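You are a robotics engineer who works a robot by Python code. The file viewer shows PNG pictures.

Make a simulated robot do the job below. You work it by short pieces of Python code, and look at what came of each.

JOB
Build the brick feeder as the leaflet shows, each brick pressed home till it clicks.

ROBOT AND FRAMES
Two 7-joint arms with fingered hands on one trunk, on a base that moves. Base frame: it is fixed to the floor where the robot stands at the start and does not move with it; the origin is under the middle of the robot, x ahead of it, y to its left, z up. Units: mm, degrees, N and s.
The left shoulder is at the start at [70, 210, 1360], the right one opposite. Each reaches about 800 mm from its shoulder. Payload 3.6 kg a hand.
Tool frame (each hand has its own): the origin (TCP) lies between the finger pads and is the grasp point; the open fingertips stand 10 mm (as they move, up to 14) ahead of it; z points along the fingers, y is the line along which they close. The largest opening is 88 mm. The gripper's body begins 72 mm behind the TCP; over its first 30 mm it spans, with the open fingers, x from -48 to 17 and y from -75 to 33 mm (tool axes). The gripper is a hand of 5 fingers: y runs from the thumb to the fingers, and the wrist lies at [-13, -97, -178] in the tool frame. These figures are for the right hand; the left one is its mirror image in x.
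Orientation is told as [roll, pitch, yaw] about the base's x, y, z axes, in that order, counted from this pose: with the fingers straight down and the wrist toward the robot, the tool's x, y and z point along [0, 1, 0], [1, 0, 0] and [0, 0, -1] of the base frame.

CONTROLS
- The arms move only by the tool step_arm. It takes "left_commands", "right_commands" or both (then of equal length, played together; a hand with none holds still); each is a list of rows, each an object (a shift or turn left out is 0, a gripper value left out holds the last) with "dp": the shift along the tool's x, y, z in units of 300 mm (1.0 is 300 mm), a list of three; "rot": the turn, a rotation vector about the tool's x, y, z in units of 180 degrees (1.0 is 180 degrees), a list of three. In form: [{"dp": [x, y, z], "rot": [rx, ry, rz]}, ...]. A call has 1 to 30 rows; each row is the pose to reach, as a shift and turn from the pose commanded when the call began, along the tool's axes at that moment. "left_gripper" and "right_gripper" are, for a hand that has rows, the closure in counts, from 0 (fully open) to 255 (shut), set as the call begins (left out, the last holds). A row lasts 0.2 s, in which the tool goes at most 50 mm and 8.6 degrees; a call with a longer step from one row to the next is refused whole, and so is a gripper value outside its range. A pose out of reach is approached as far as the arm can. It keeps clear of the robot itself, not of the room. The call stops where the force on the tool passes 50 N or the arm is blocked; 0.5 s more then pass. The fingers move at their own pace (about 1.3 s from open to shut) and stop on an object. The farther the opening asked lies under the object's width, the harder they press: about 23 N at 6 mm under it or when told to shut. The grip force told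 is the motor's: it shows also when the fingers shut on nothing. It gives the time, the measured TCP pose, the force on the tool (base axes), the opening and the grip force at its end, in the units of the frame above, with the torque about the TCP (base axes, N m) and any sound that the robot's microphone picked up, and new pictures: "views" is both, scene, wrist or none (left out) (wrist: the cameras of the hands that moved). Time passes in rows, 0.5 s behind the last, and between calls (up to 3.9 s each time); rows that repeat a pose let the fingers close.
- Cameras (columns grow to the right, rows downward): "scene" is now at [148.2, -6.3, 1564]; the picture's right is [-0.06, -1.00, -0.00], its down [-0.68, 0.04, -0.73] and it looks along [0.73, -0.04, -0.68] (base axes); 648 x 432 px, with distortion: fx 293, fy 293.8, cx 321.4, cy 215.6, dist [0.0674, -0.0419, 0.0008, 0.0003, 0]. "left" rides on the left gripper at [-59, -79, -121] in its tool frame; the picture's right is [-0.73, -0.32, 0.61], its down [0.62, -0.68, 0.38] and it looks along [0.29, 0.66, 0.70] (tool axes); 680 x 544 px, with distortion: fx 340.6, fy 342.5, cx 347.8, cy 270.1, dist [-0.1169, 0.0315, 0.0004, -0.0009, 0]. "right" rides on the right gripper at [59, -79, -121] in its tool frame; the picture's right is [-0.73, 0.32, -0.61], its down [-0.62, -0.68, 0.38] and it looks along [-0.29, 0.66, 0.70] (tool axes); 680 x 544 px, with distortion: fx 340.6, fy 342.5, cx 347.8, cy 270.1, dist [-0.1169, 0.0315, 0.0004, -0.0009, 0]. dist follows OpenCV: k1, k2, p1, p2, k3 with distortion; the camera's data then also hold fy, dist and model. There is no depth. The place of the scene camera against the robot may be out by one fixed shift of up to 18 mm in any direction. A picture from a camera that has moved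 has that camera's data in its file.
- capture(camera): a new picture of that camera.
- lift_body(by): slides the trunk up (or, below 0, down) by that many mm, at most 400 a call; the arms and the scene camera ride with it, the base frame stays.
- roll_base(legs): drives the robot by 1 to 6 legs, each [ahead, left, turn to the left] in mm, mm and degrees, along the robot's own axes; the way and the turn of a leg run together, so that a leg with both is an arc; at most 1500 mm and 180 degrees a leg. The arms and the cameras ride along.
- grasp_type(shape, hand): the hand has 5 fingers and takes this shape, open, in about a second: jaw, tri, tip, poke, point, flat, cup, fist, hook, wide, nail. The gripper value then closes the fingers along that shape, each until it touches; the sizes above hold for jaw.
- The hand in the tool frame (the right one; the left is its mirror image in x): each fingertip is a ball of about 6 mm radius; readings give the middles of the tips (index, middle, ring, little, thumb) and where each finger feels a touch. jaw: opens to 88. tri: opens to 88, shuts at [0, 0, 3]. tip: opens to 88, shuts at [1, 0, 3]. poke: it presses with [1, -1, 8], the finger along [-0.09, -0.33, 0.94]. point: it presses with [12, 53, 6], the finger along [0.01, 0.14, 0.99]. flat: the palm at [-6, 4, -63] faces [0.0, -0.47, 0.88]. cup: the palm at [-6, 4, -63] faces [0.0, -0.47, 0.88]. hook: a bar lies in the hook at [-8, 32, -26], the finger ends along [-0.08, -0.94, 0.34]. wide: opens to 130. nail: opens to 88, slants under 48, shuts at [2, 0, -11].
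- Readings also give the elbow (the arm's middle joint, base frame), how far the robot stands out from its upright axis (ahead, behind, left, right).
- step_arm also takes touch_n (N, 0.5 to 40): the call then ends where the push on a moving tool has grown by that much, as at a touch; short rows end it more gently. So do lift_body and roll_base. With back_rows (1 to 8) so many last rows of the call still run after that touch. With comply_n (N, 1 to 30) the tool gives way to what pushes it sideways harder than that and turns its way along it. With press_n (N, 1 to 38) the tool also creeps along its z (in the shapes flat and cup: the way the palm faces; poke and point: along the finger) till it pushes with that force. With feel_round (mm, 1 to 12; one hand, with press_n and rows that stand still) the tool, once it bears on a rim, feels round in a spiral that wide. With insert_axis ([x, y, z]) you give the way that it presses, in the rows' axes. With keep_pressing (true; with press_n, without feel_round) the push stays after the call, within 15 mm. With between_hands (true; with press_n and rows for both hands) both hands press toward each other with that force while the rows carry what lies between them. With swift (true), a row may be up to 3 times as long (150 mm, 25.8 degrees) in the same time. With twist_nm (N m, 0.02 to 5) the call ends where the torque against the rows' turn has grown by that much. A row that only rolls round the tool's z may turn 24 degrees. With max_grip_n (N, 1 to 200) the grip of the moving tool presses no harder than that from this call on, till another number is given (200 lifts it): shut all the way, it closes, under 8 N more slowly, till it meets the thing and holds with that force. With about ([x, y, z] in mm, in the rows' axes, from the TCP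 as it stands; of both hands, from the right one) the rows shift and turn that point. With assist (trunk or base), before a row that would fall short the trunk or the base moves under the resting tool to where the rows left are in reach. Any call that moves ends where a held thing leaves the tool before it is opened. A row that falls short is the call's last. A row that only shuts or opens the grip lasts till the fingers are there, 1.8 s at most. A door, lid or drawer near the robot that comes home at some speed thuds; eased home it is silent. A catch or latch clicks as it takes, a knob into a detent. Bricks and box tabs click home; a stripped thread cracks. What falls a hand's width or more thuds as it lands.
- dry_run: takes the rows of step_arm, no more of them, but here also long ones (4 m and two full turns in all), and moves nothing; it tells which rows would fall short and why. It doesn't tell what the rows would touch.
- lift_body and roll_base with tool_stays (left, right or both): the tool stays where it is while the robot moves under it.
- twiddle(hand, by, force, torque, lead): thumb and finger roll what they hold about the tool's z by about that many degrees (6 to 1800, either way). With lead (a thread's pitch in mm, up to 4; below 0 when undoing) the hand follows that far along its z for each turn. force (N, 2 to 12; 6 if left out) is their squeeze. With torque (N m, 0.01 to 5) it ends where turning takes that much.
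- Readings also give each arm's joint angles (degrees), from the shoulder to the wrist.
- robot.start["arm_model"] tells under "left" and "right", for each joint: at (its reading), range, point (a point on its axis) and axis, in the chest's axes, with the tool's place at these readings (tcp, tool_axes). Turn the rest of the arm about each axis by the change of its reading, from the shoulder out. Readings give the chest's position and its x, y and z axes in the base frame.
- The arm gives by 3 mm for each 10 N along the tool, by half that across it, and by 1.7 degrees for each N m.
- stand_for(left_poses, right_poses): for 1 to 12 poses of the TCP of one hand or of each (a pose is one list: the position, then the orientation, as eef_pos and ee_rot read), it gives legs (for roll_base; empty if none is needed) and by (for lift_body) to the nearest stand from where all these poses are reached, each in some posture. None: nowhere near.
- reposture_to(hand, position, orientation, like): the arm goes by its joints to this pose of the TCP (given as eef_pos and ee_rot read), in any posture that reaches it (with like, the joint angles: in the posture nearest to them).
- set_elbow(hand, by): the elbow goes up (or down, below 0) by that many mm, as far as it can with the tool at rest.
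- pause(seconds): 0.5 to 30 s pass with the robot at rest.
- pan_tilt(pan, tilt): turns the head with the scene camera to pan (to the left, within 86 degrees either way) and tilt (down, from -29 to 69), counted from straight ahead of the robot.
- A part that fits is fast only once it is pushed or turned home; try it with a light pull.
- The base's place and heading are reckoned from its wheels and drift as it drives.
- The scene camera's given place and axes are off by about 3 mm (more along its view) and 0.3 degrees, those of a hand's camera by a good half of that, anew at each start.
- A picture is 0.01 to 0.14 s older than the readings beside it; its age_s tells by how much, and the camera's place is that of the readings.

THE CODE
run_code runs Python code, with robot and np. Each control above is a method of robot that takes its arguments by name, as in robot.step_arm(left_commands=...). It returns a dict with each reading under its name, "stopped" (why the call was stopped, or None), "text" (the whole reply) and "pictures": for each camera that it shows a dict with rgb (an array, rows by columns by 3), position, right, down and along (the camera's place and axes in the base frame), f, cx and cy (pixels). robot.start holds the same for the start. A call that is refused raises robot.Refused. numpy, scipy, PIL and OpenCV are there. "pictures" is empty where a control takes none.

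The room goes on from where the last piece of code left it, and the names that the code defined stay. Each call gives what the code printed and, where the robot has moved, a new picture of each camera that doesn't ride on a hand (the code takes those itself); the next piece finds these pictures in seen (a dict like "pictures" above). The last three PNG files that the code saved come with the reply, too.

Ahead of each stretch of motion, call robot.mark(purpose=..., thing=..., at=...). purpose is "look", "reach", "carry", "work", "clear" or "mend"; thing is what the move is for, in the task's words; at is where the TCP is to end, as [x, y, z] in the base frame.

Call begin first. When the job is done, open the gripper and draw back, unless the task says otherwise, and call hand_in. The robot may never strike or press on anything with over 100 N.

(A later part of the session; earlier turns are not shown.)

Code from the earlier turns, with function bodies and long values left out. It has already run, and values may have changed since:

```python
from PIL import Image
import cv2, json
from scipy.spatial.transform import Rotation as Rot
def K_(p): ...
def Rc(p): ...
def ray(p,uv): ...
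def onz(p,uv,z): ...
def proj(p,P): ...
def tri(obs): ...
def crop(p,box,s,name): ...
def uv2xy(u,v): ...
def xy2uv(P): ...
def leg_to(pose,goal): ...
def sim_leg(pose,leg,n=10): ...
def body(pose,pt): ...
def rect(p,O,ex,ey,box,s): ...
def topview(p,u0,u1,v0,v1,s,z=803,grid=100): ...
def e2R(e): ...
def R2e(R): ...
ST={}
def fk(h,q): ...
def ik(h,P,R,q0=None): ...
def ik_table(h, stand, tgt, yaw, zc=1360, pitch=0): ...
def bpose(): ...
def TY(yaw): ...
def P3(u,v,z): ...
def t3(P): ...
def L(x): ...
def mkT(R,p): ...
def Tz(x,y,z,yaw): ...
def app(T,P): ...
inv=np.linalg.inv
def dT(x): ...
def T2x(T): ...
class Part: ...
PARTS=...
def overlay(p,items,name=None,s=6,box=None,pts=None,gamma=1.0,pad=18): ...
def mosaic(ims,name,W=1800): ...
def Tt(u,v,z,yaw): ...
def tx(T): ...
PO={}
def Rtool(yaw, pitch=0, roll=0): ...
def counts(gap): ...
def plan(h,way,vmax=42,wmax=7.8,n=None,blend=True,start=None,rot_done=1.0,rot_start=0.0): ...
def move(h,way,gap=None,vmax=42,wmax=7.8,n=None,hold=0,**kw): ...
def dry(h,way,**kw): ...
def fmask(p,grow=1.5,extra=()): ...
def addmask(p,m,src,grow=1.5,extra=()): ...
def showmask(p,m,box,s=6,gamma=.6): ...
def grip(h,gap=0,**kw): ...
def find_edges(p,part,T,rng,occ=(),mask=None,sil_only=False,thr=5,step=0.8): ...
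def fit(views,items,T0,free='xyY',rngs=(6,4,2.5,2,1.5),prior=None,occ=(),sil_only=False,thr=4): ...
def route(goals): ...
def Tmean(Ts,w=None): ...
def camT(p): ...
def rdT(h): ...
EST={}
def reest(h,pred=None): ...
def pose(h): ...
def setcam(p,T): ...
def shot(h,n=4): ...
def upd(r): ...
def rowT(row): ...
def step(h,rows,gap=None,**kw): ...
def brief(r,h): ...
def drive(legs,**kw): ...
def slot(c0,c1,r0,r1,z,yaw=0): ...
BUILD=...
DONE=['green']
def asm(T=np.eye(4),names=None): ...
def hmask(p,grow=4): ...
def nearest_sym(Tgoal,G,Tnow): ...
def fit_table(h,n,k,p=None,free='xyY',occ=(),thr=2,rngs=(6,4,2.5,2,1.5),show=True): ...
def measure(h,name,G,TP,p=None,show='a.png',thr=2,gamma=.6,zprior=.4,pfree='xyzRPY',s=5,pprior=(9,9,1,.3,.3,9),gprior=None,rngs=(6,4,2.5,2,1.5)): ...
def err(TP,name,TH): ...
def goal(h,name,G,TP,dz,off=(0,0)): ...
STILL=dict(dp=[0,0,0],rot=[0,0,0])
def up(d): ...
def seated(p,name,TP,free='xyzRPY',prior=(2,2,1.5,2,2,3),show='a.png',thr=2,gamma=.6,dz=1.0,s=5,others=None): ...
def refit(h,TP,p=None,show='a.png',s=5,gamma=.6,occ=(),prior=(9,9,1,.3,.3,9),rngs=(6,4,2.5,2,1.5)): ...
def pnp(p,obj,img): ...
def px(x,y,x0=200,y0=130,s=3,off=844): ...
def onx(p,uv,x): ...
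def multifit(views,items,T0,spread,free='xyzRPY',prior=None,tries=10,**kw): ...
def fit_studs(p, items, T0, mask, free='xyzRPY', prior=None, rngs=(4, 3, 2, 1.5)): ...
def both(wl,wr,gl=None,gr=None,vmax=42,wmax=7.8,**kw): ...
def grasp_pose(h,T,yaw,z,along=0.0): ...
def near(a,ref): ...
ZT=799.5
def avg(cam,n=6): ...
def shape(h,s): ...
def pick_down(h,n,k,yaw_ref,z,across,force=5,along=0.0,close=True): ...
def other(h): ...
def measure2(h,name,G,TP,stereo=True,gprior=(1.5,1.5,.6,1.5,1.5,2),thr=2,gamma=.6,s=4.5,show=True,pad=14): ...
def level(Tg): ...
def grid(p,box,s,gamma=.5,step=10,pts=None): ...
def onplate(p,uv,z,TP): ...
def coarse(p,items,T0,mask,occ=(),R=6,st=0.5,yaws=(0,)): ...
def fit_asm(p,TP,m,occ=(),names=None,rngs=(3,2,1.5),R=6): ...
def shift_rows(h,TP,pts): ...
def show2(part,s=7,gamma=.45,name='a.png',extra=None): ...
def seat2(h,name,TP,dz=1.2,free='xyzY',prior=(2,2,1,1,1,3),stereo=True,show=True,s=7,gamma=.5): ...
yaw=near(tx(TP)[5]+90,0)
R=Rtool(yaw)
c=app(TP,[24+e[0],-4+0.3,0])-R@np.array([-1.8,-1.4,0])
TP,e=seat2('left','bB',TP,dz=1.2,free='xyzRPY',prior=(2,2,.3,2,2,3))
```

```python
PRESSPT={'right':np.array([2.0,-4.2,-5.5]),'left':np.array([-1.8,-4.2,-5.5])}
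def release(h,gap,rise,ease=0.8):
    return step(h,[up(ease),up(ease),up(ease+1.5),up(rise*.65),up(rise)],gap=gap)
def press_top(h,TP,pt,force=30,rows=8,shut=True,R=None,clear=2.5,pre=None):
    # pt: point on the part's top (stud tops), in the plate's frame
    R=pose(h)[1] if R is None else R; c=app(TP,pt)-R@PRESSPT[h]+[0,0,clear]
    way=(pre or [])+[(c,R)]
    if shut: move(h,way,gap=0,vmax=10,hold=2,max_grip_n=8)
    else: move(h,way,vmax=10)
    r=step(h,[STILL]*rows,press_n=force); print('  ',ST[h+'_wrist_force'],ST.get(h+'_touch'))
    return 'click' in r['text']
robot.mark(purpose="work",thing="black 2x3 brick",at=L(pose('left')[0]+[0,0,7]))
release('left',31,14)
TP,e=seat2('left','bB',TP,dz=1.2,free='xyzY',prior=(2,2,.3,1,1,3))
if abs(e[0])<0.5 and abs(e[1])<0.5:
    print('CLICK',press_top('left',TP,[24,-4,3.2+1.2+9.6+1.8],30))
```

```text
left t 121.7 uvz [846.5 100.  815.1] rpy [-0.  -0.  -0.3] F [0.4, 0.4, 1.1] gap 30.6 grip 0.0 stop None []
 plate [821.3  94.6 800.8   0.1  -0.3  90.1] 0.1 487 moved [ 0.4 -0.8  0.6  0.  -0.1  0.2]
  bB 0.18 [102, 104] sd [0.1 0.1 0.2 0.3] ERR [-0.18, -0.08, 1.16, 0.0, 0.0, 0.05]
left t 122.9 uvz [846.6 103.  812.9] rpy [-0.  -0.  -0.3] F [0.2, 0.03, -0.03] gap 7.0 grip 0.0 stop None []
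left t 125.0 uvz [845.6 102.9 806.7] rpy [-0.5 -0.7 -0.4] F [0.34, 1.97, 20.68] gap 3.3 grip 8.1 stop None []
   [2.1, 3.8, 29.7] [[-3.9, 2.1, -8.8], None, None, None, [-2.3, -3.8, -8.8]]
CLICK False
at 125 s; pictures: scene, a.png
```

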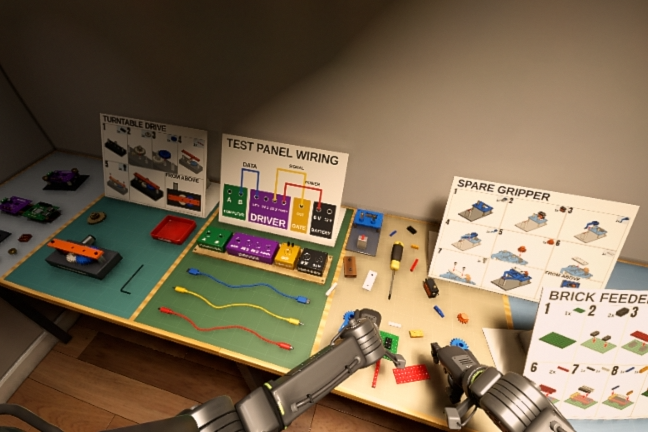

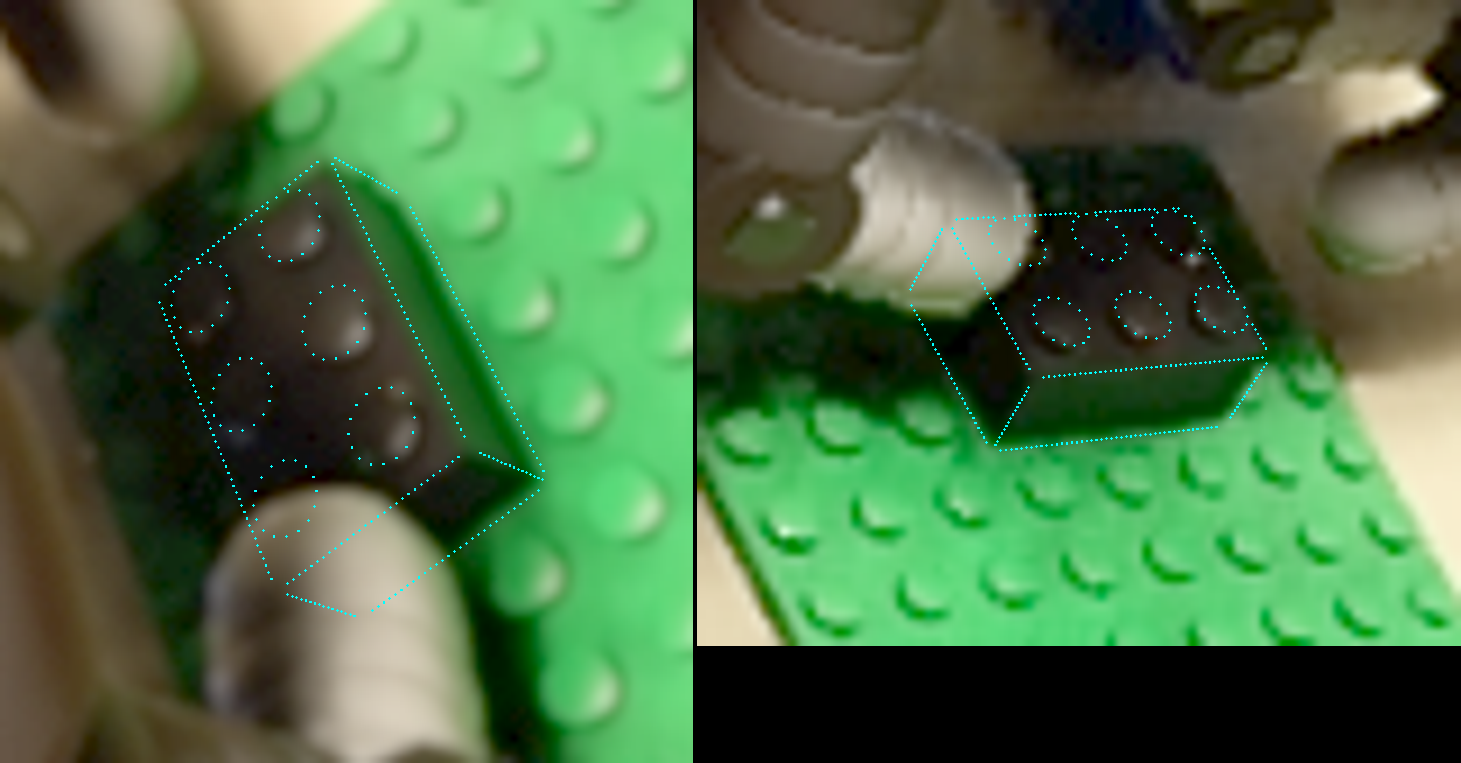

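```python
TP,e=seat2('left','bB',TP,dz=0.3,free='xyzRPY',prior=(.3,.3,2,3,3,2))
p=measure2.views[0][0]
print([app(inv(TP)@p['tcp'],t) for t in ST['left_touch'] if t], ST['left_moment'], ST['left_fingertips'])
```

```text
plate [821.3  93.6 799.9   0.1  -0.2  90.1] 0.1 519 moved [ 0.   1.1 -0.9  0.   0.1  0. ]
  bB 0.44 [73, 97] sd [0.1 0.1 0.3 1.4 0.9 0.4] ERR [-0.13, -0.16, 0.37, 0.57, -2.17, 0.15]
[array([ 20.5, -11.3,  15.6]), array([22.2, -5.4, 15.5])] [-0.13, 0.14, 0.01] [[-3.5, 1.6, -14.0], [6.6, -3.2, -48.7], [20.4, -4.2, -53.8], [30.0, -5.2, -58.9], [-2.3, -7.2, -14.2]]
at 125 s; pictures: a.png
```

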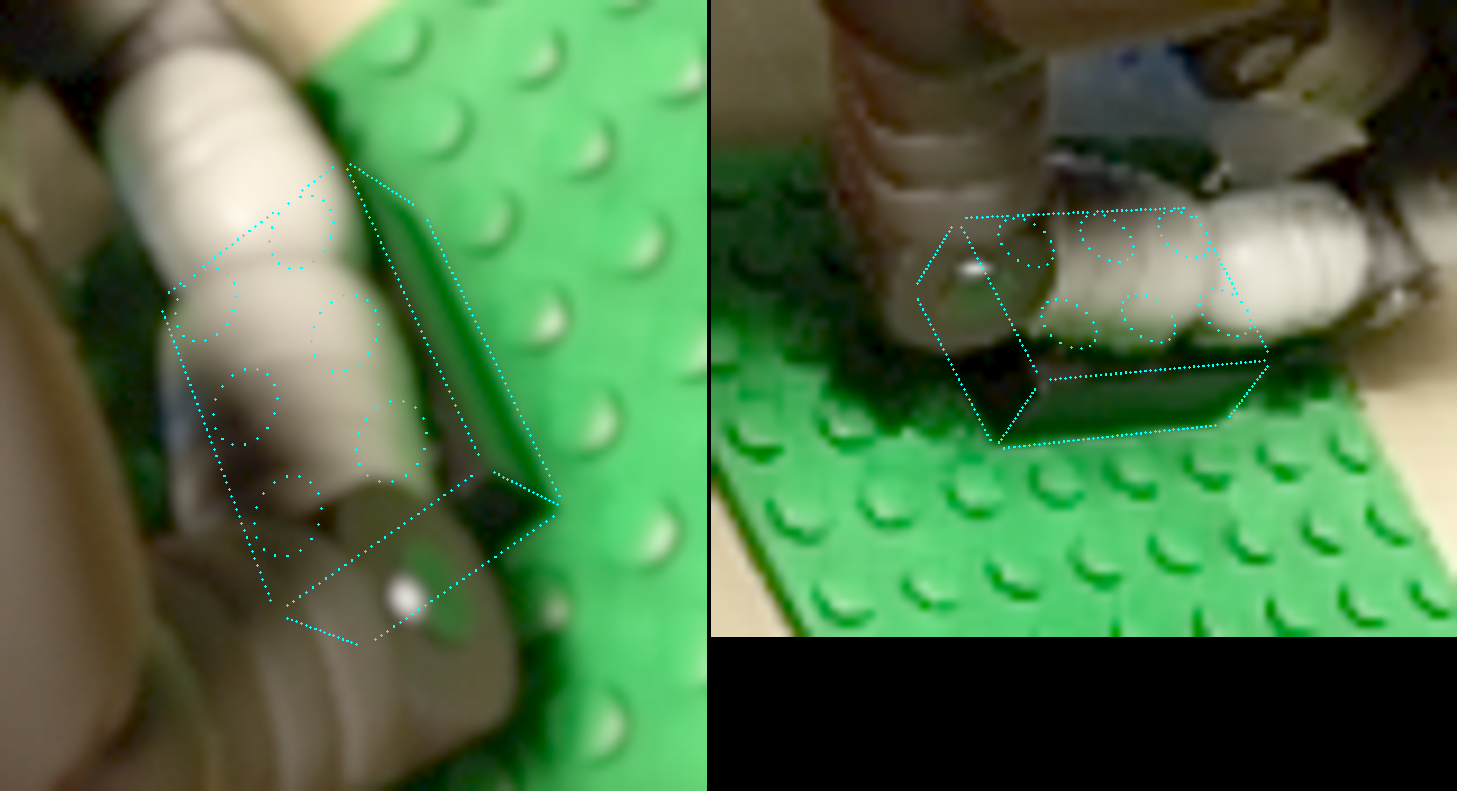

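```python
def cop(h,TP,ztool=-8):
    F=np.array(ST[h+'_wrist_force']); M=np.array(ST[h+'_moment'])*1000; z=-ztool
    return app(inv(TP),pose(h)[0]+[(z*F[0]-M[1])/F[2],(M[0]+z*F[1])/F[2],z])[:2]
print(cop('left',TP))
r=step('left',shift_rows('left',TP,[(0,0,8),(0,0,16),(3.5,5.5,17)]))
r=step('left',[STILL]*7,press_n=32); print(ST['left_wrist_force'],cop('left',TP),[app(inv(TP)@EST['left'],t) for t in ST['left_touch'] if t])
```

```text
[19.  -9.8]
left t 126.4 uvz [848.7  99.  811.1] rpy [ 0.  -0.  -0.3] F [0.9, -0.6, 1.1] gap 0.0 grip 7.7 stop stopped in row 3 (left hand): the held thing left the tool; the commanded pose is now the measured one ['stopped in row 3 (left hand): the held thing left the tool; the commanded pose is now the measured one']
left t 128.0 uvz [848.7  99.6 806.8] rpy [-0.5 -0.7 -0.4] F [1.78, 3.83, 20.24] gap 2.6 grip 8.0 stop None ['heard: click']
[3.2, 5.4, 30.5] [22.8 -4. ] [array([23.2, -5.1, 16.1]), array([27. , -0.1, 16.4])]
at 128 s; pictures: scene
```

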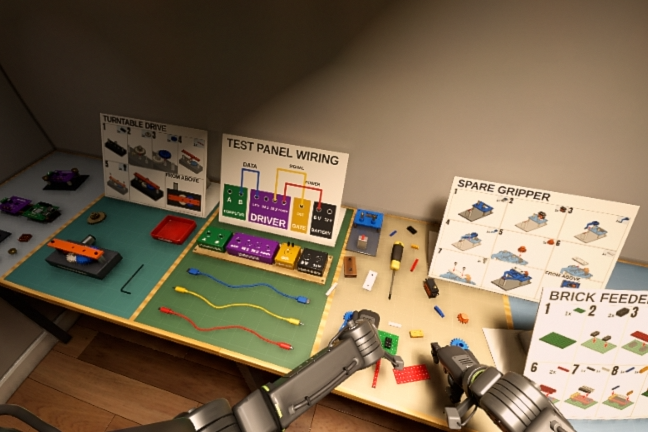

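```python
DONE.append('bB'); PRESSPT={'right':np.array([3.0,-2.8,-5.5]),'left':np.array([-4.3,-1.4,-5.5])}
robot.mark(purpose="clear",thing="black 2x3 brick",at=L(P3(950,160,855)))
r=step('left',[up(8),up(17),up(26)],gap=20)
pl=pose('left')[0]
wl=[(pl+[0,0,32],None),(P3(950,160,855),Rtool(-75))]
c,R=grasp_pose('right',PO['redp'],near(tx(PO['redp'])[5]+90,20),816)
wr=[(c+[0,0,25],R),(c,R)]
print(robot.dry_run(left_commands=plan('left',wl,n=13),right_commands=plan('right',wr,n=13))['text'])
robot.mark(purpose="reach",thing="red 4x10 plate",at=L(c))
r=both(wl,wr,gr=42)
IMS=[]; ok,E1,T=fit_table('right','redp','redp')
Q=shot('left'); TQ=fit_asm(Q,TP,hmask(Q)); print(tx(TQ),fit.med)
TP=fit_asm(E1,TP,hmask(E1)); print(tx(TP),fit.med)
IMS+=[overlay(Q,asm(TQ),s=4),overlay(E1,asm(TP),s=4)]
mosaic(IMS,'a.png')
```

```text
left t 129.2 uvz [848.4  98.  818.9] rpy [ 0.  -0.  -0.3] F [-0.6, -0.5, -0.4] gap 21.6 grip 0.1 stop None []
every row is in reach
left fingertips at the last pose, as now bent (base frame): [[1191.0, 734.0, 865.0], [1211.0, 743.0, 895.0], [1223.0, 736.0, 902.0], [1231.0, 730.0, 908.0], [1213.0, 759.0, 866.0]]
right fingertips at the last pose, as now bent (base frame): [[989.0, 704.0, 828.0], [959.0, 712.0, 856.0], [949.0, 701.0, 864.0], [944.0, 693.0, 869.0], [940.0, 730.0, 828.0]]
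left t 132.2 uvz [950.6 160.6 854.5] rpy [ -0.   0. -75.] F [-0.5, -0.4, 0.1] gap 21.2 grip 0.0 stop None []
right t 132.2 uvz [737.   51.7 816.7] rpy [ 0.1  0.1 27. ] F [0.4, -1.3, -0.5] gap 40.9 grip 0.1 stop None []
redp [736.7  49.1 799.5   0.    0.  116.2] 0.12 229 [0.49] in tool [  1.   -2.4  17.2 179.9  -0.1   0.8] OK
[823.5  99.4 799.3   0.6   0.3  90. ] 0.31
[824.4 100.2 799.    0.1   0.1  90.5] 0.22
at 132 s; pictures: scene, a.png
```

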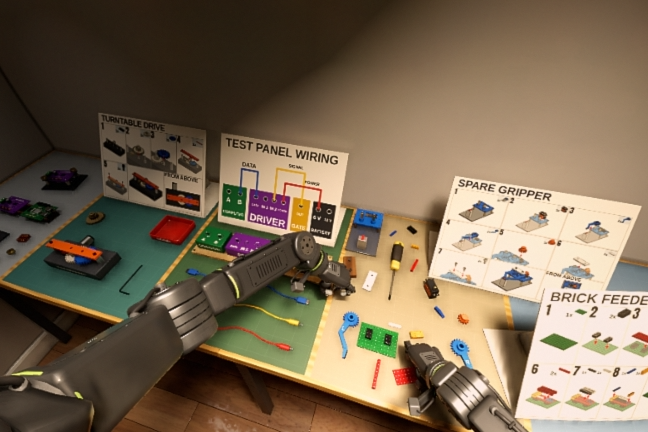

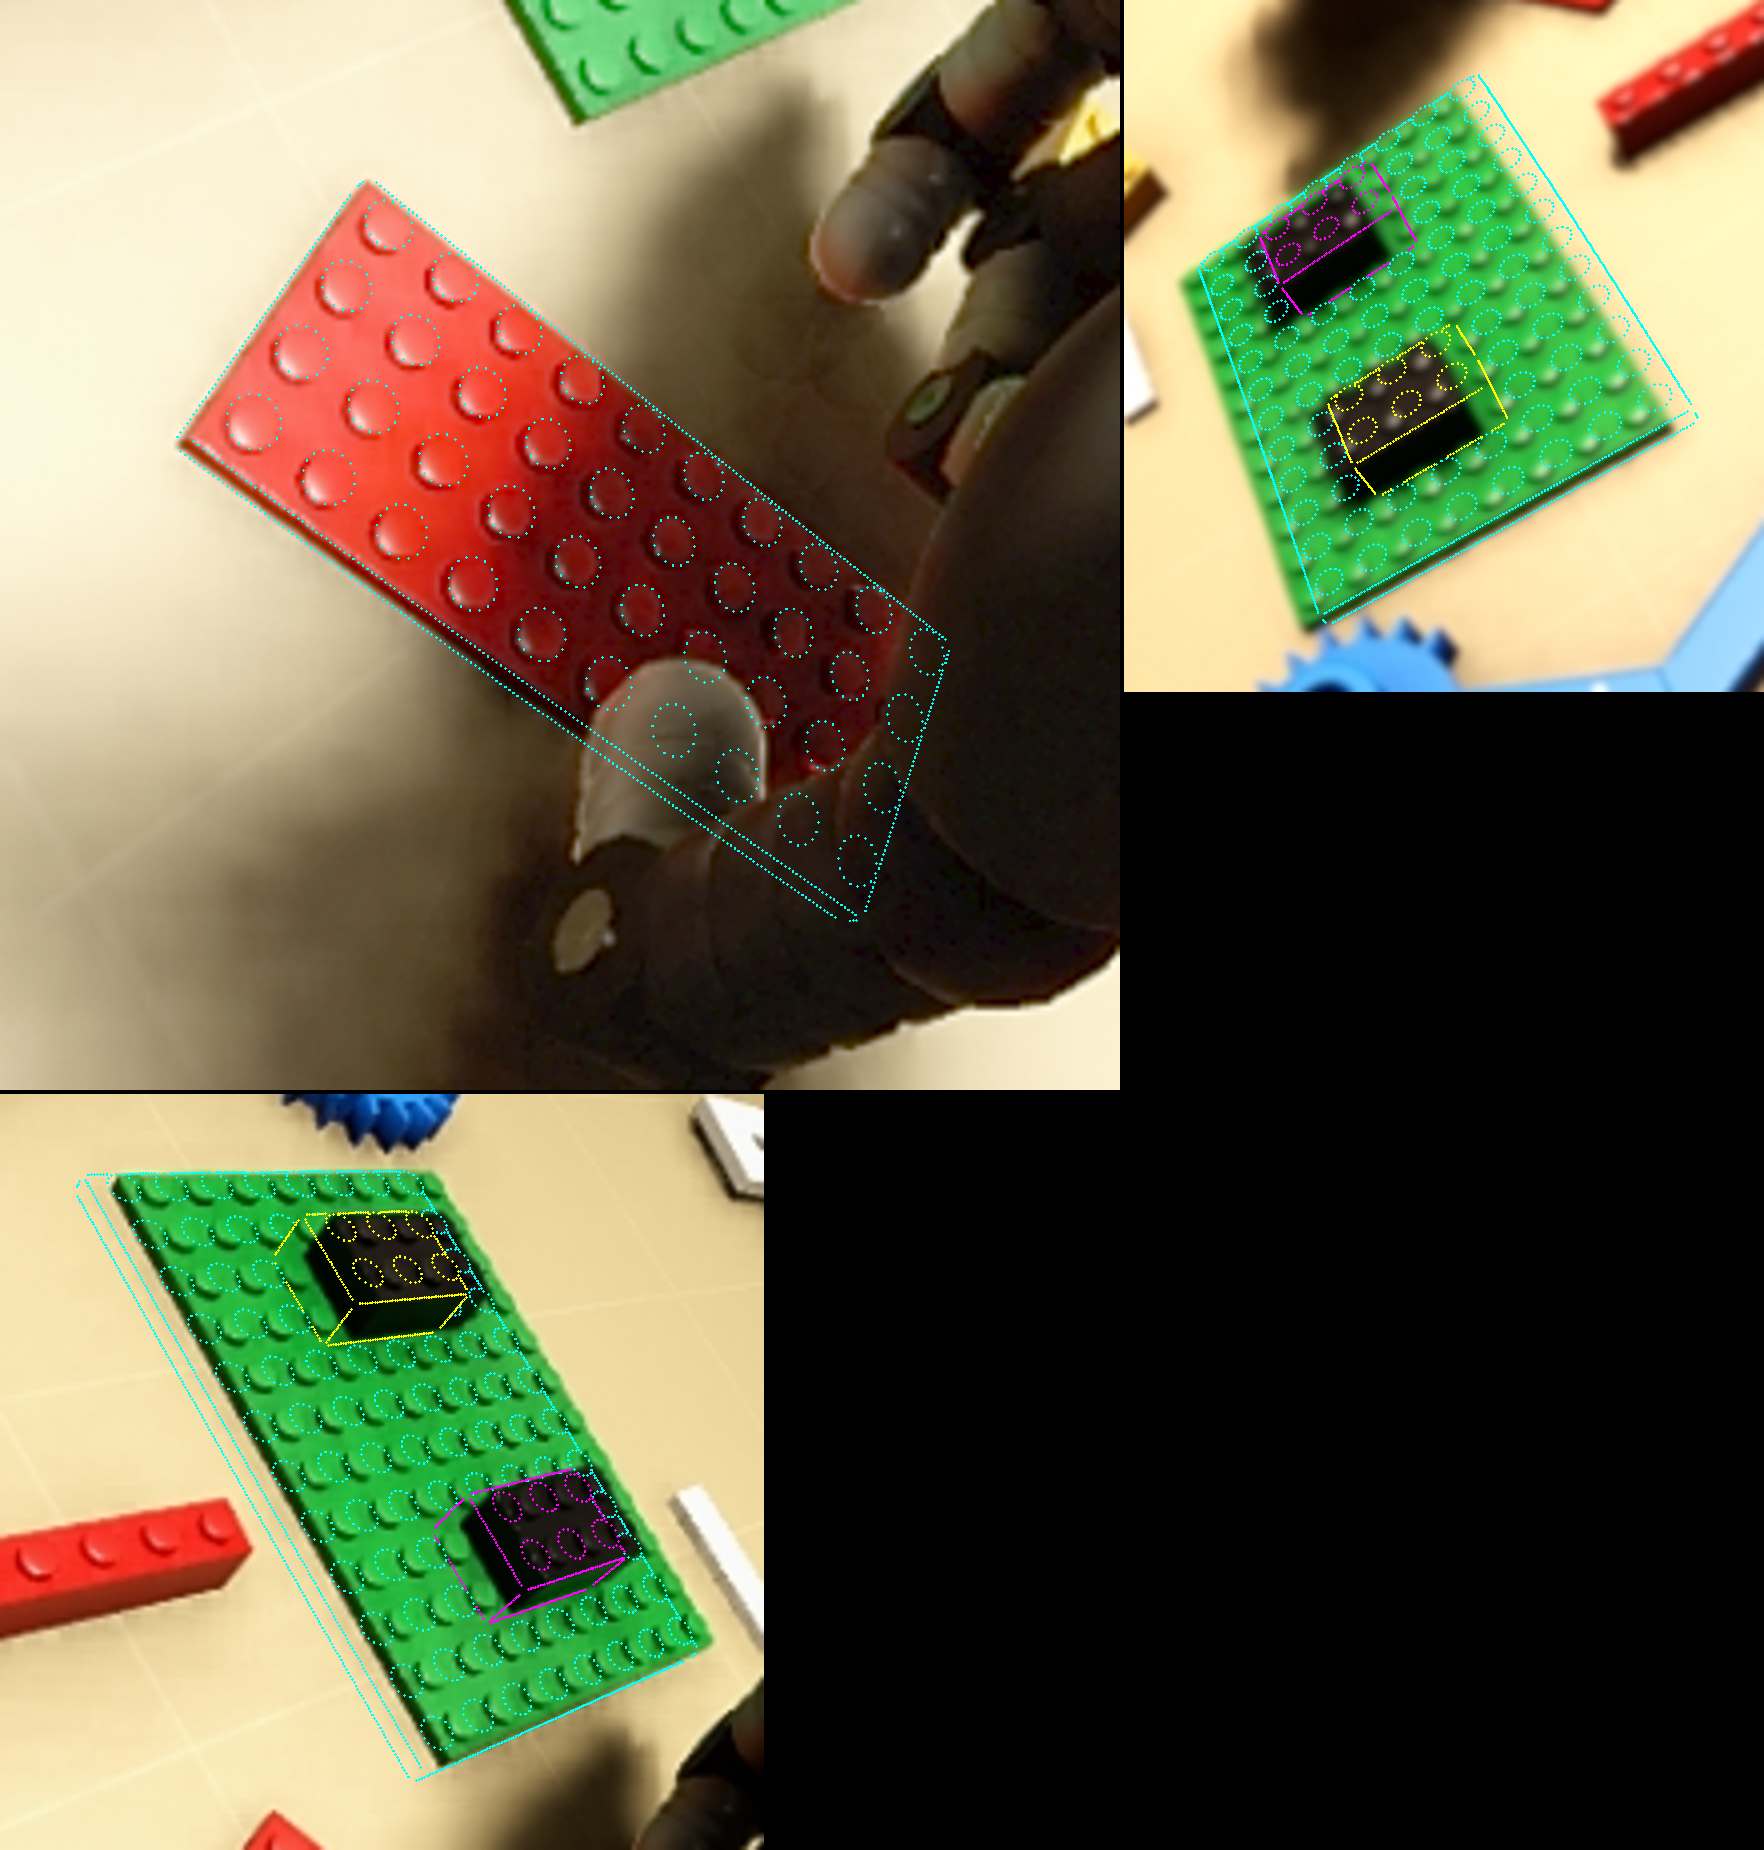

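```python
TP=fit_asm(E1,TP,hmask(E1),R=9); print(tx(TP),fit.med,fit.n)
TQ=fit_asm(Q,TP,hmask(Q)); print(tx(TQ),fit.med,fit.n)
IMS=[overlay(Q,asm(TQ),s=3),overlay(E1,asm(TP),s=3)]
def pick_flat(h,n,k,yaw_ref,across,along=0.0,zn=None,force=5):
    T=PO[n]; yaw=near(tx(T)[5]+(90 if across else 0),yaw_ref)
    c,R=grasp_pose(h,T,yaw,zn or ZT-4.0+1.5,along)
    move(h,[(c,R)],vmax=9)
    ok,p,T=fit_table(h,n,k)
    if not ok: return None
    step(h,[STILL]*4,press_n=3); print(ST.get(h+'_touch'))
    step(h,[STILL]*5,gap=0,max_grip_n=force,press_n=3); print(ST[h+'_fingertips'],ST.get(h+'_touch'))
    ok,p,T=fit_table(h,n,k)
    return inv(p['tcp'])@T
G=pick_flat('right','redp','redp',20,True)
mosaic(IMS,'a.png')
```

```text
[824.5 105.8 798.8   0.1  -0.1  90.4] 0.09 713
[824.5 103.6 800.    0.1  -0.1  90.8] 0.12 649
right t 133.6 uvz [735.7  51.1 797.5] rpy [ 0.1  0.1 26.3] F [-0.1, 0.5, -0.1] gap 40.9 grip 0.0 stop None []
redp [736.9  50.3 799.5   0.    0.  116.8] 0.09 225 [0.31] in tool [  1.5  -0.2  -2.  179.9  -0.1  -0.4] OK
right t 135.0 uvz [735.   50.9 795.6] rpy [ 0.3  0.1 26.5] F [0.26, 0.19, 1.56] gap 42.7 grip 0.2 stop None []
[[3.5, 23.8, -3.7], None, None, None, None]
right t 136.8 uvz [734.6  50.7 796.1] rpy [ 0.3  0.2 26.4] F [-0.06, -0.01, 3.12] gap 25.6 grip 4.8 stop None []
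[[2.0, 18.3, -10.7], [-7.2, -2.3, -44.9], [-21.7, -7.4, -52.3], [-30.1, -7.1, -56.8], [0.4, -21.2, -11.6]] [[-0.5, 14.9, -5.8], None, None, None, [0.1, -17.3, -6.2]]
redp [736.1  49.3 799.5   0.    0.  116.9] 0.09 164 [0.47] in tool [  1.9  -0.6  -3.4 179.8  -0.3  -0.4] OK
at 137 s; pictures: scene
```

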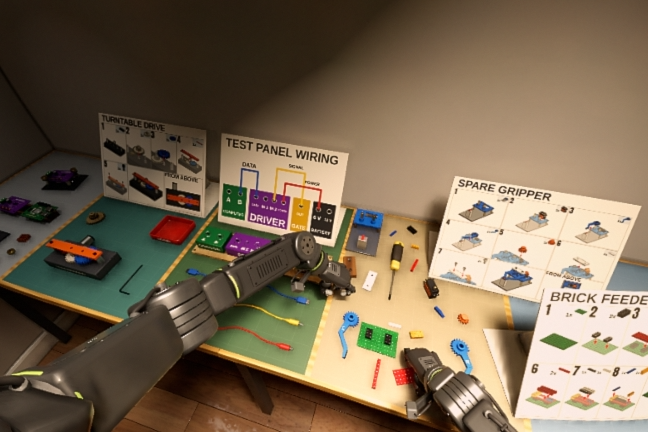

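```python
def mosaic(ims,name,W=1800):
    x=y=h=0; pos=[]
    for im in ims:
        if x+im.width>W and x>0: x=0;y+=h+4;h=0
        pos.append((x,y)); x+=im.width+4; h=max(h,im.height)
    M=Image.new('RGB',(max(a+i.width for (a,b),i in zip(pos,ims)),y+h))
    for q,im in zip(pos,ims): M.paste(im,q)
    k=min(1,1850/M.width,1500/M.height)
    if k<1: M=M.resize((int(M.width*k),int(M.height*k)),Image.LANCZOS)
    M.save(name)
def carry(h,name,G,TP,dz=6,lift=26,over=12,vmax=25,n_lift=(4,12),off=(0,0),yaw=None):
    Tg=goal(h,name,G,TP,dz,off)
    if yaw is not None:
        c=[TP@Tz(*off,dz,0)@BUILD[name][1]@Tz(0,0,0,a)@inv(G) for a in (0,180)]
        Tg=min(c,key=lambda T:Rot.from_matrix(T[:3,:3].T@Rtool(yaw)).magnitude())
    p,R=pose(h); pre=[up(d) for d in n_lift]; p1=p+[0,0,n_lift[-1]]
    rows=plan(h,[(p+[0,0,lift],R),(Tg[:3,3]+[0,0,over],Tg[:3,:3]),(Tg[:3,3],Tg[:3,:3])],vmax=vmax,wmax=7.4,start=(p1,R))
    for w in rows: w['dp']=L(np.array(w['dp'])+R.T@[0,0,n_lift[-1]]/300)
    robot.mark(purpose="carry",thing=THING[name],at=L(Tg[:3,3]))
    r=step(h,pre+rows); print('  ',ST[h+'_fingertips'][0],ST[h+'_fingertips'][4],ST.get(h+'_touch')); return r
THING=dict(redp='red 4x10 plate',slope='blue 1x4 slope',tile='white 1x4 tile',o24='orange 2x4 brick',r3='red 1x8 brick',r5='red 1x8 brick',k16='black 1x6 brick',w16='white 1x6 brick',p14='blue 1x4 plate',o13='orange 1x3 brick')
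r=carry('right','redp',G,TP,dz=6,lift=30,over=8)
G,TP,e=measure2('right','redp',G,TP,gprior=(1.5,1.5,1,3,3,3))
```

```text
right t 139.2 uvz [823.5 106.6 813.8] rpy [ 0.4  0.2 -0. ] F [-0.3, -0.3, 1.9] gap 11.8 grip 5.1 stop None []
   [3.1, 10.2, -11.4] [2.4, -11.9, -12.4] [[1.7, 5.5, -5.3], None, None, None, [0.9, -12.0, -5.6]]
 plate [823.5 105.1 798.9   0.2  -0.2  90.9] 0.09 351 moved [-1.1  0.6  0.1  0.1 -0.1  0.5]
 plate (other cam) [ 1.1  1.6  1.5 -0.2 -0.1 -0.1] 0.14 333
 held [  0.8   0.   -3.2 179.4  -1.9  -0.2] 0.48 [110, 104] moved [-1.1 -0.6 -0.2 -0.4  1.6 -0.2] sd [0.1 0.1 0.2 0.4 0.2 0.2]
 ERR [0.86, -1.44, 5.38, -0.55, 1.67, -0.69]
at 139 s; pictures: scene, a.png
```

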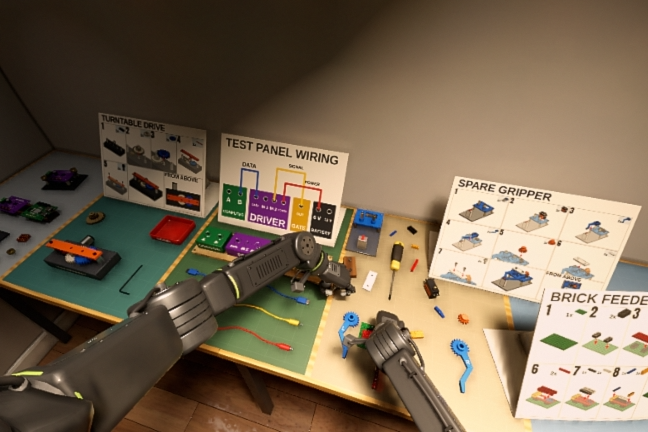

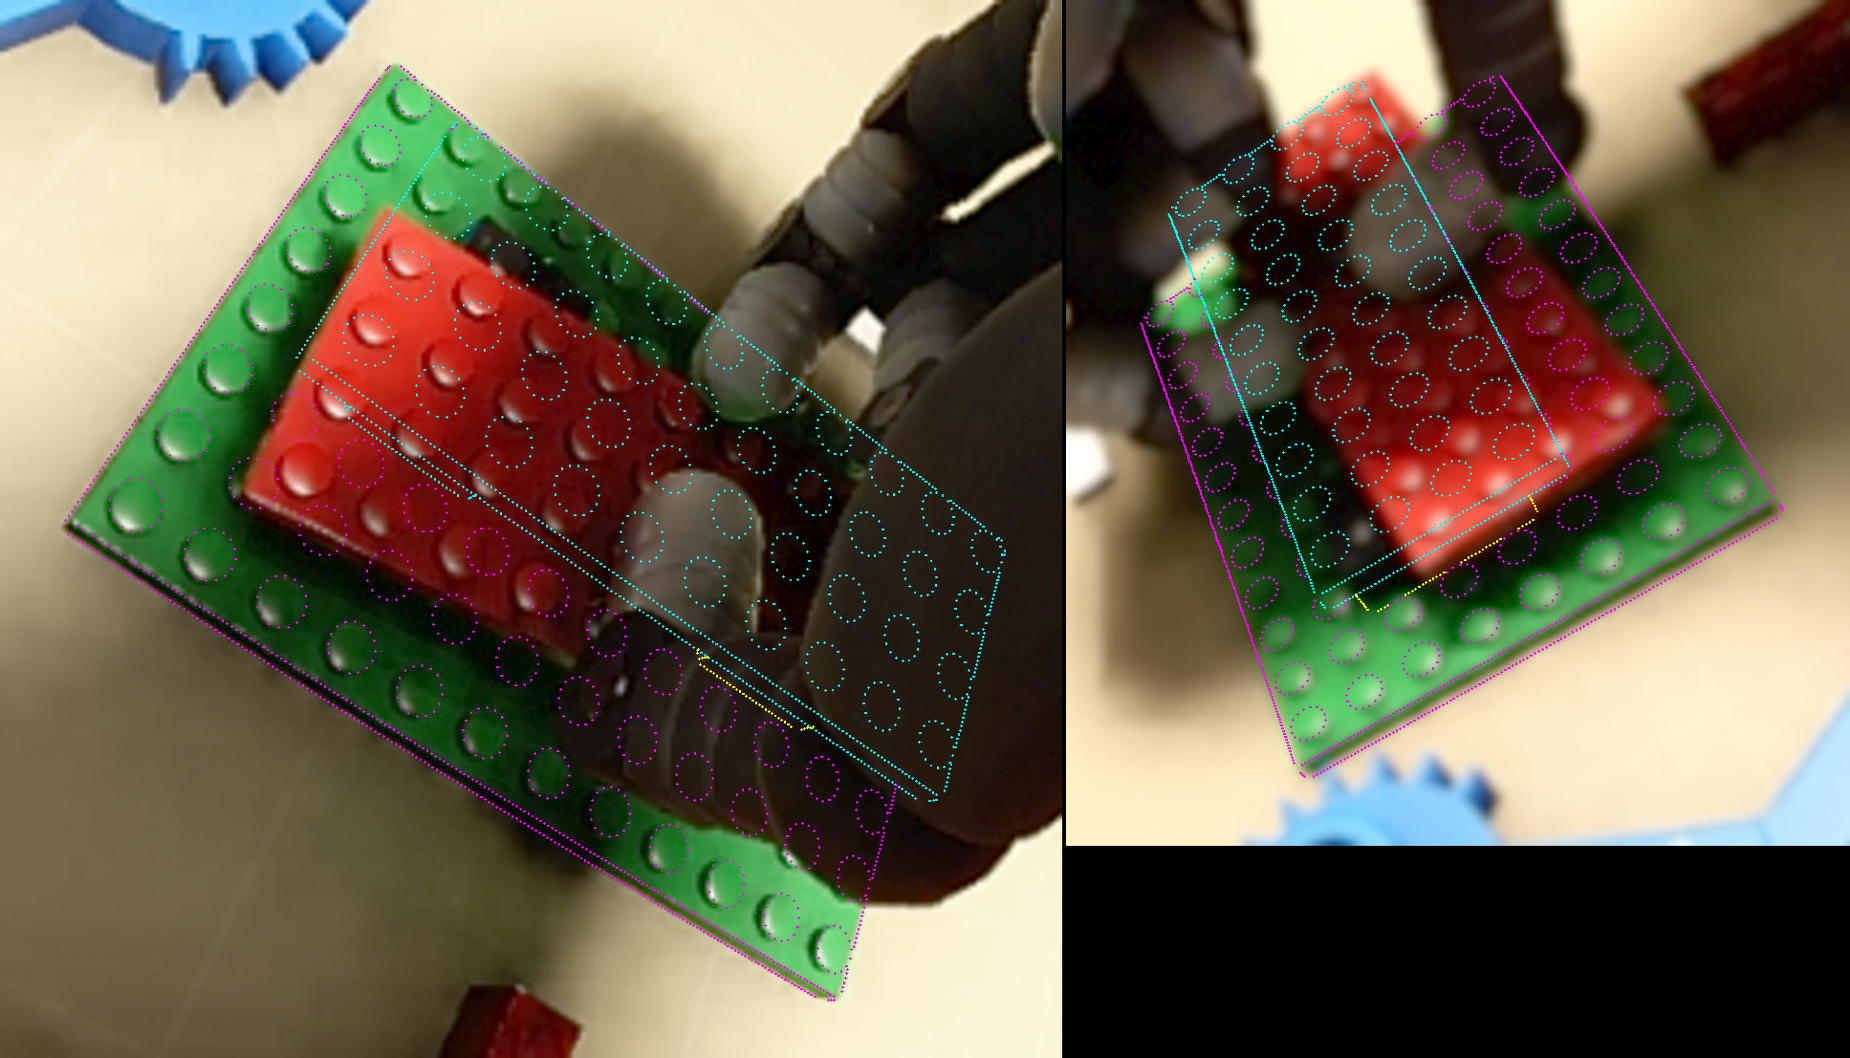

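```python
(p,m),(q,mq)=measure2.views
box=(215,250,440,450)
hsv=cv2.cvtColor(p['rgb'],cv2.COLOR_RGB2HSV)
grid(p,box,7,gamma=.6).save('a.png')
print(proj(p,app(TP,[[48,-32,3.2],[48,32,3.2]])))
```

```text
[[271.1 236.5]
 [195.3 343.7]]
at 139 s; pictures: a.png
```

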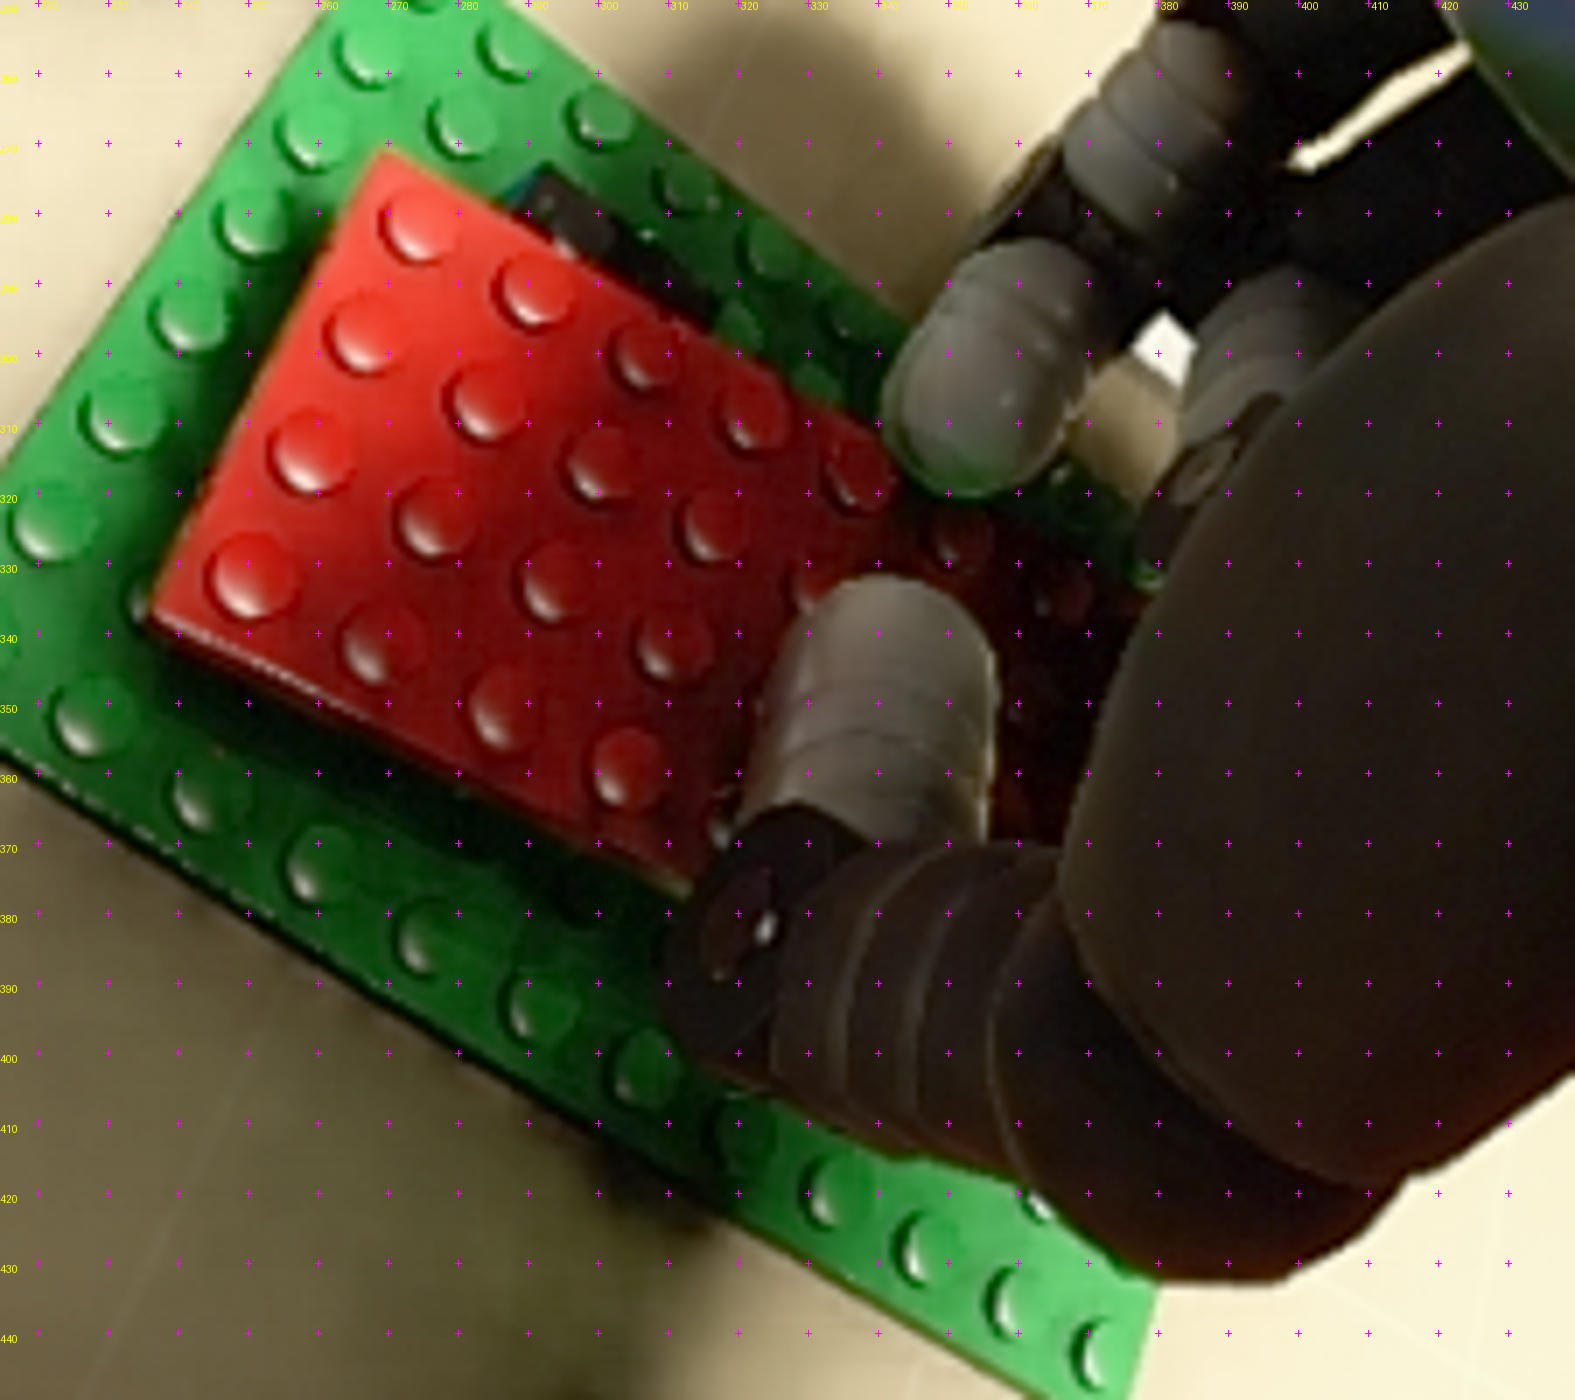

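```python
obj=[(39.9,-15.9,3.2),(39.9,15.9,3.2),(36,-12,4.9),(36,12,4.9),(4,-12,4.9),(12,12,4.9),(-12,-12,4.9),(12,4,4.9)]
img=[(269.5,270.8),(236,337),(275,281.5),(251,331),(338,317),(304.5,358.5),(367,334.5),(311,341)]
T=pnp(p,obj,img); print(T2x(inv(TP@BUILD['redp'][1])@T))
T=fit([(p,m),(q,mq)],PARTS['redp'],T,free='xyzRPY',prior=[4,4,4,8,8,4],thr=2,rngs=(4,3,2,1.5),occ=()); print(err(TP,'redp',T),fit.med,[len(E[1]) for E in fit.E],fit.sd)
Ts=fit_studs(p,[(PARTS['redp'],np.eye(4))],T,m,prior=[4,4,4,8,8,4]); print(err(TP,'redp',Ts),fit_studs.info)
print('touch in red plate frame',[app(inv(T)@p['tcp'],t) for t in ST['right_touch'] if t])
measure2.TH=T; show2(PARTS['redp'],s=4,gamma=.6)
```

```text
[-0.1  5.7  2.9 -2.4  5.4  5.1]
[0.08, 5.91, 3.54, 3.36, 2.53, 5.53] 0.37 [166, 180] [0.1 0.1 0.1 0.4 0.2 0.1]
[0.1, 5.8, 2.59, -3.42, 3.17, 5.91] (112, 0.2, np.float64(-0.0))
touch in red plate frame [array([  0.1, -12.7,   4.7]), array([1.3, 4.8, 4. ])]
at 139 s; pictures: a.png
```

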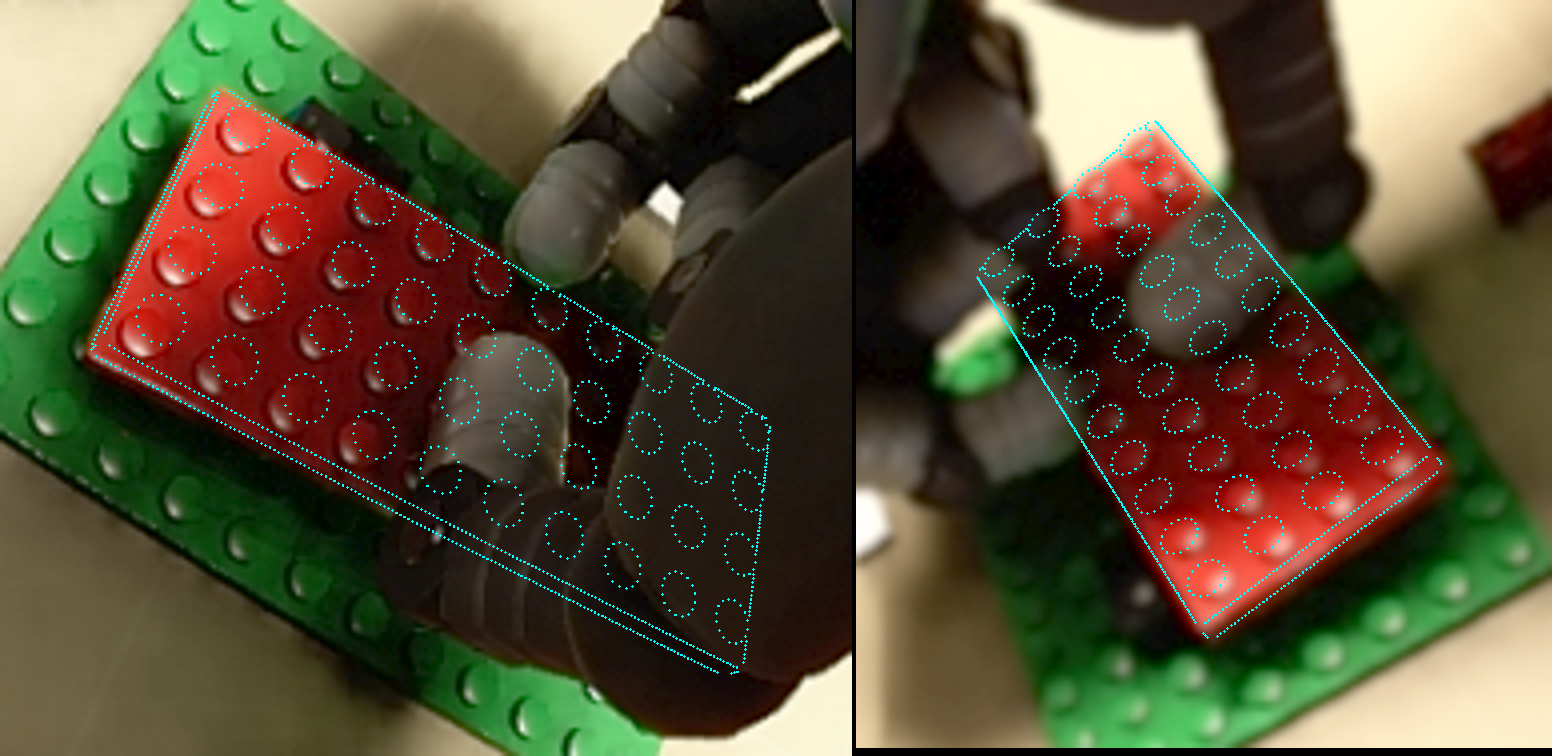

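```python
G=inv(p['tcp'])@Ts
Tg=goal('right','redp',G,TP,2.4); p0,R0_=pose('right')
robot.mark(purpose="mend",thing=THING['redp'],at=L(Tg[:3,3]))
r=move('right',[(p0+[0,0,1.5],None),(Tg[:3,3]+[0,0,1],Tg[:3,:3]),(Tg[:3,3],Tg[:3,:3])],n=5); print(ST['right_fingertips'],ST.get('right_touch'))
def measure3(h,name,G,TP,gprior=(3,3,2,4,4,4),R=5,s=4,gamma=.6,stereo=True,studs=True,yaws=(-3,-1.5,0,1.5,3)):
    part=PARTS[BUILD[name][0]]; p=shot(h,6); m=hmask(p); TH0=p['tcp']@G
    TH0=coarse(p,[(part,np.eye(4))],TH0,m,R=R,yaws=yaws) if R else TH0
    TP=fit_asm(p,TP,m,[(part,TH0)],R=4); print(' plate',tx(TP),fit.med,fit.n,'moved',fit.x)
    views=[(p,m)]
    if stereo:
        q=shot(other(h),6); mq=addmask(q,hmask(q).astype(np.uint8),p,3)
        TQ=fit_asm(q,TP,mq,[(part,TH0)]); 
        setcam(q,TP@inv(TQ)@camT(q)); q['tcp']=TP@inv(TQ)@q['tcp']; mq=addmask(q,hmask(q).astype(np.uint8),p,3); views.append((q,mq))
    TH=fit(views,part,TH0,free='xyzRPY',prior=gprior,thr=2,rngs=(4,2.5,2,1.5),occ=asm(TP)); e=err(TP,name,TH)
    print(' edges ERR',e,fit.med,[len(E[1]) for E in fit.E],'sd',fit.sd)
    if studs and len(part.studs)>=20:
        TH=fit_studs(p,[(part,np.eye(4))],TH,m,prior=gprior); e=err(TP,name,TH); print(' studs ERR',e,fit_studs.info)
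    G2=inv(p['tcp'])@TH; print(' held',T2x(G2),'moved',T2x(inv(G)@G2))
    measure2.views=views; measure2.TH=TH; show2(part,s=s,gamma=gamma,extra=asm(TP))
    return G2,TP,np.array(e)
G,TP,e=measure3('right','redp',G,TP)
```

```text
right t 140.8 uvz [823.4 112.4 814.2] rpy [ 2.8  3.3 -5.1] F [0.7, 0.5, 2.9] gap 0.1 grip 5.8 stop stopped in row 5 (right hand): the held thing left the tool; the commanded pose is now the measured one ['stopped in row 5 (right hand): the held thing left the tool; the commanded pose is now the measured one']
[[3.6, 3.7, -9.8], [-7.7, -4.1, -39.9], [-20.9, -5.8, -46.6], [-31.4, -7.9, -52.7], [2.1, -5.0, -12.1]] [None, None, None, None, [0.5, -1.8, -6.7]]
 plate [823.2 101.8 799.8   0.1  -0.4  91.7] 0.08 289 moved [-0.3  3.3  1.  -0.1 -0.2  0.8]
 edges ERR [0.51, 3.14, 6.39, 1.84, 0.77, 4.06] 0.68 [224, 133] sd [0.1 0.1 0.2 0.5 0.2 0.1]
 studs ERR [0.07, 4.25, 4.3, 6.92, 0.34, 8.89] (102, 0.26, np.float64(-0.0))
 held [  -1.6  -14.8   -1.9 -175.5   -3.   -15.7] moved [-0.7  7.7  1.9  7.2 -1.1  8.9]
at 141 s; pictures: scene, a.png
```

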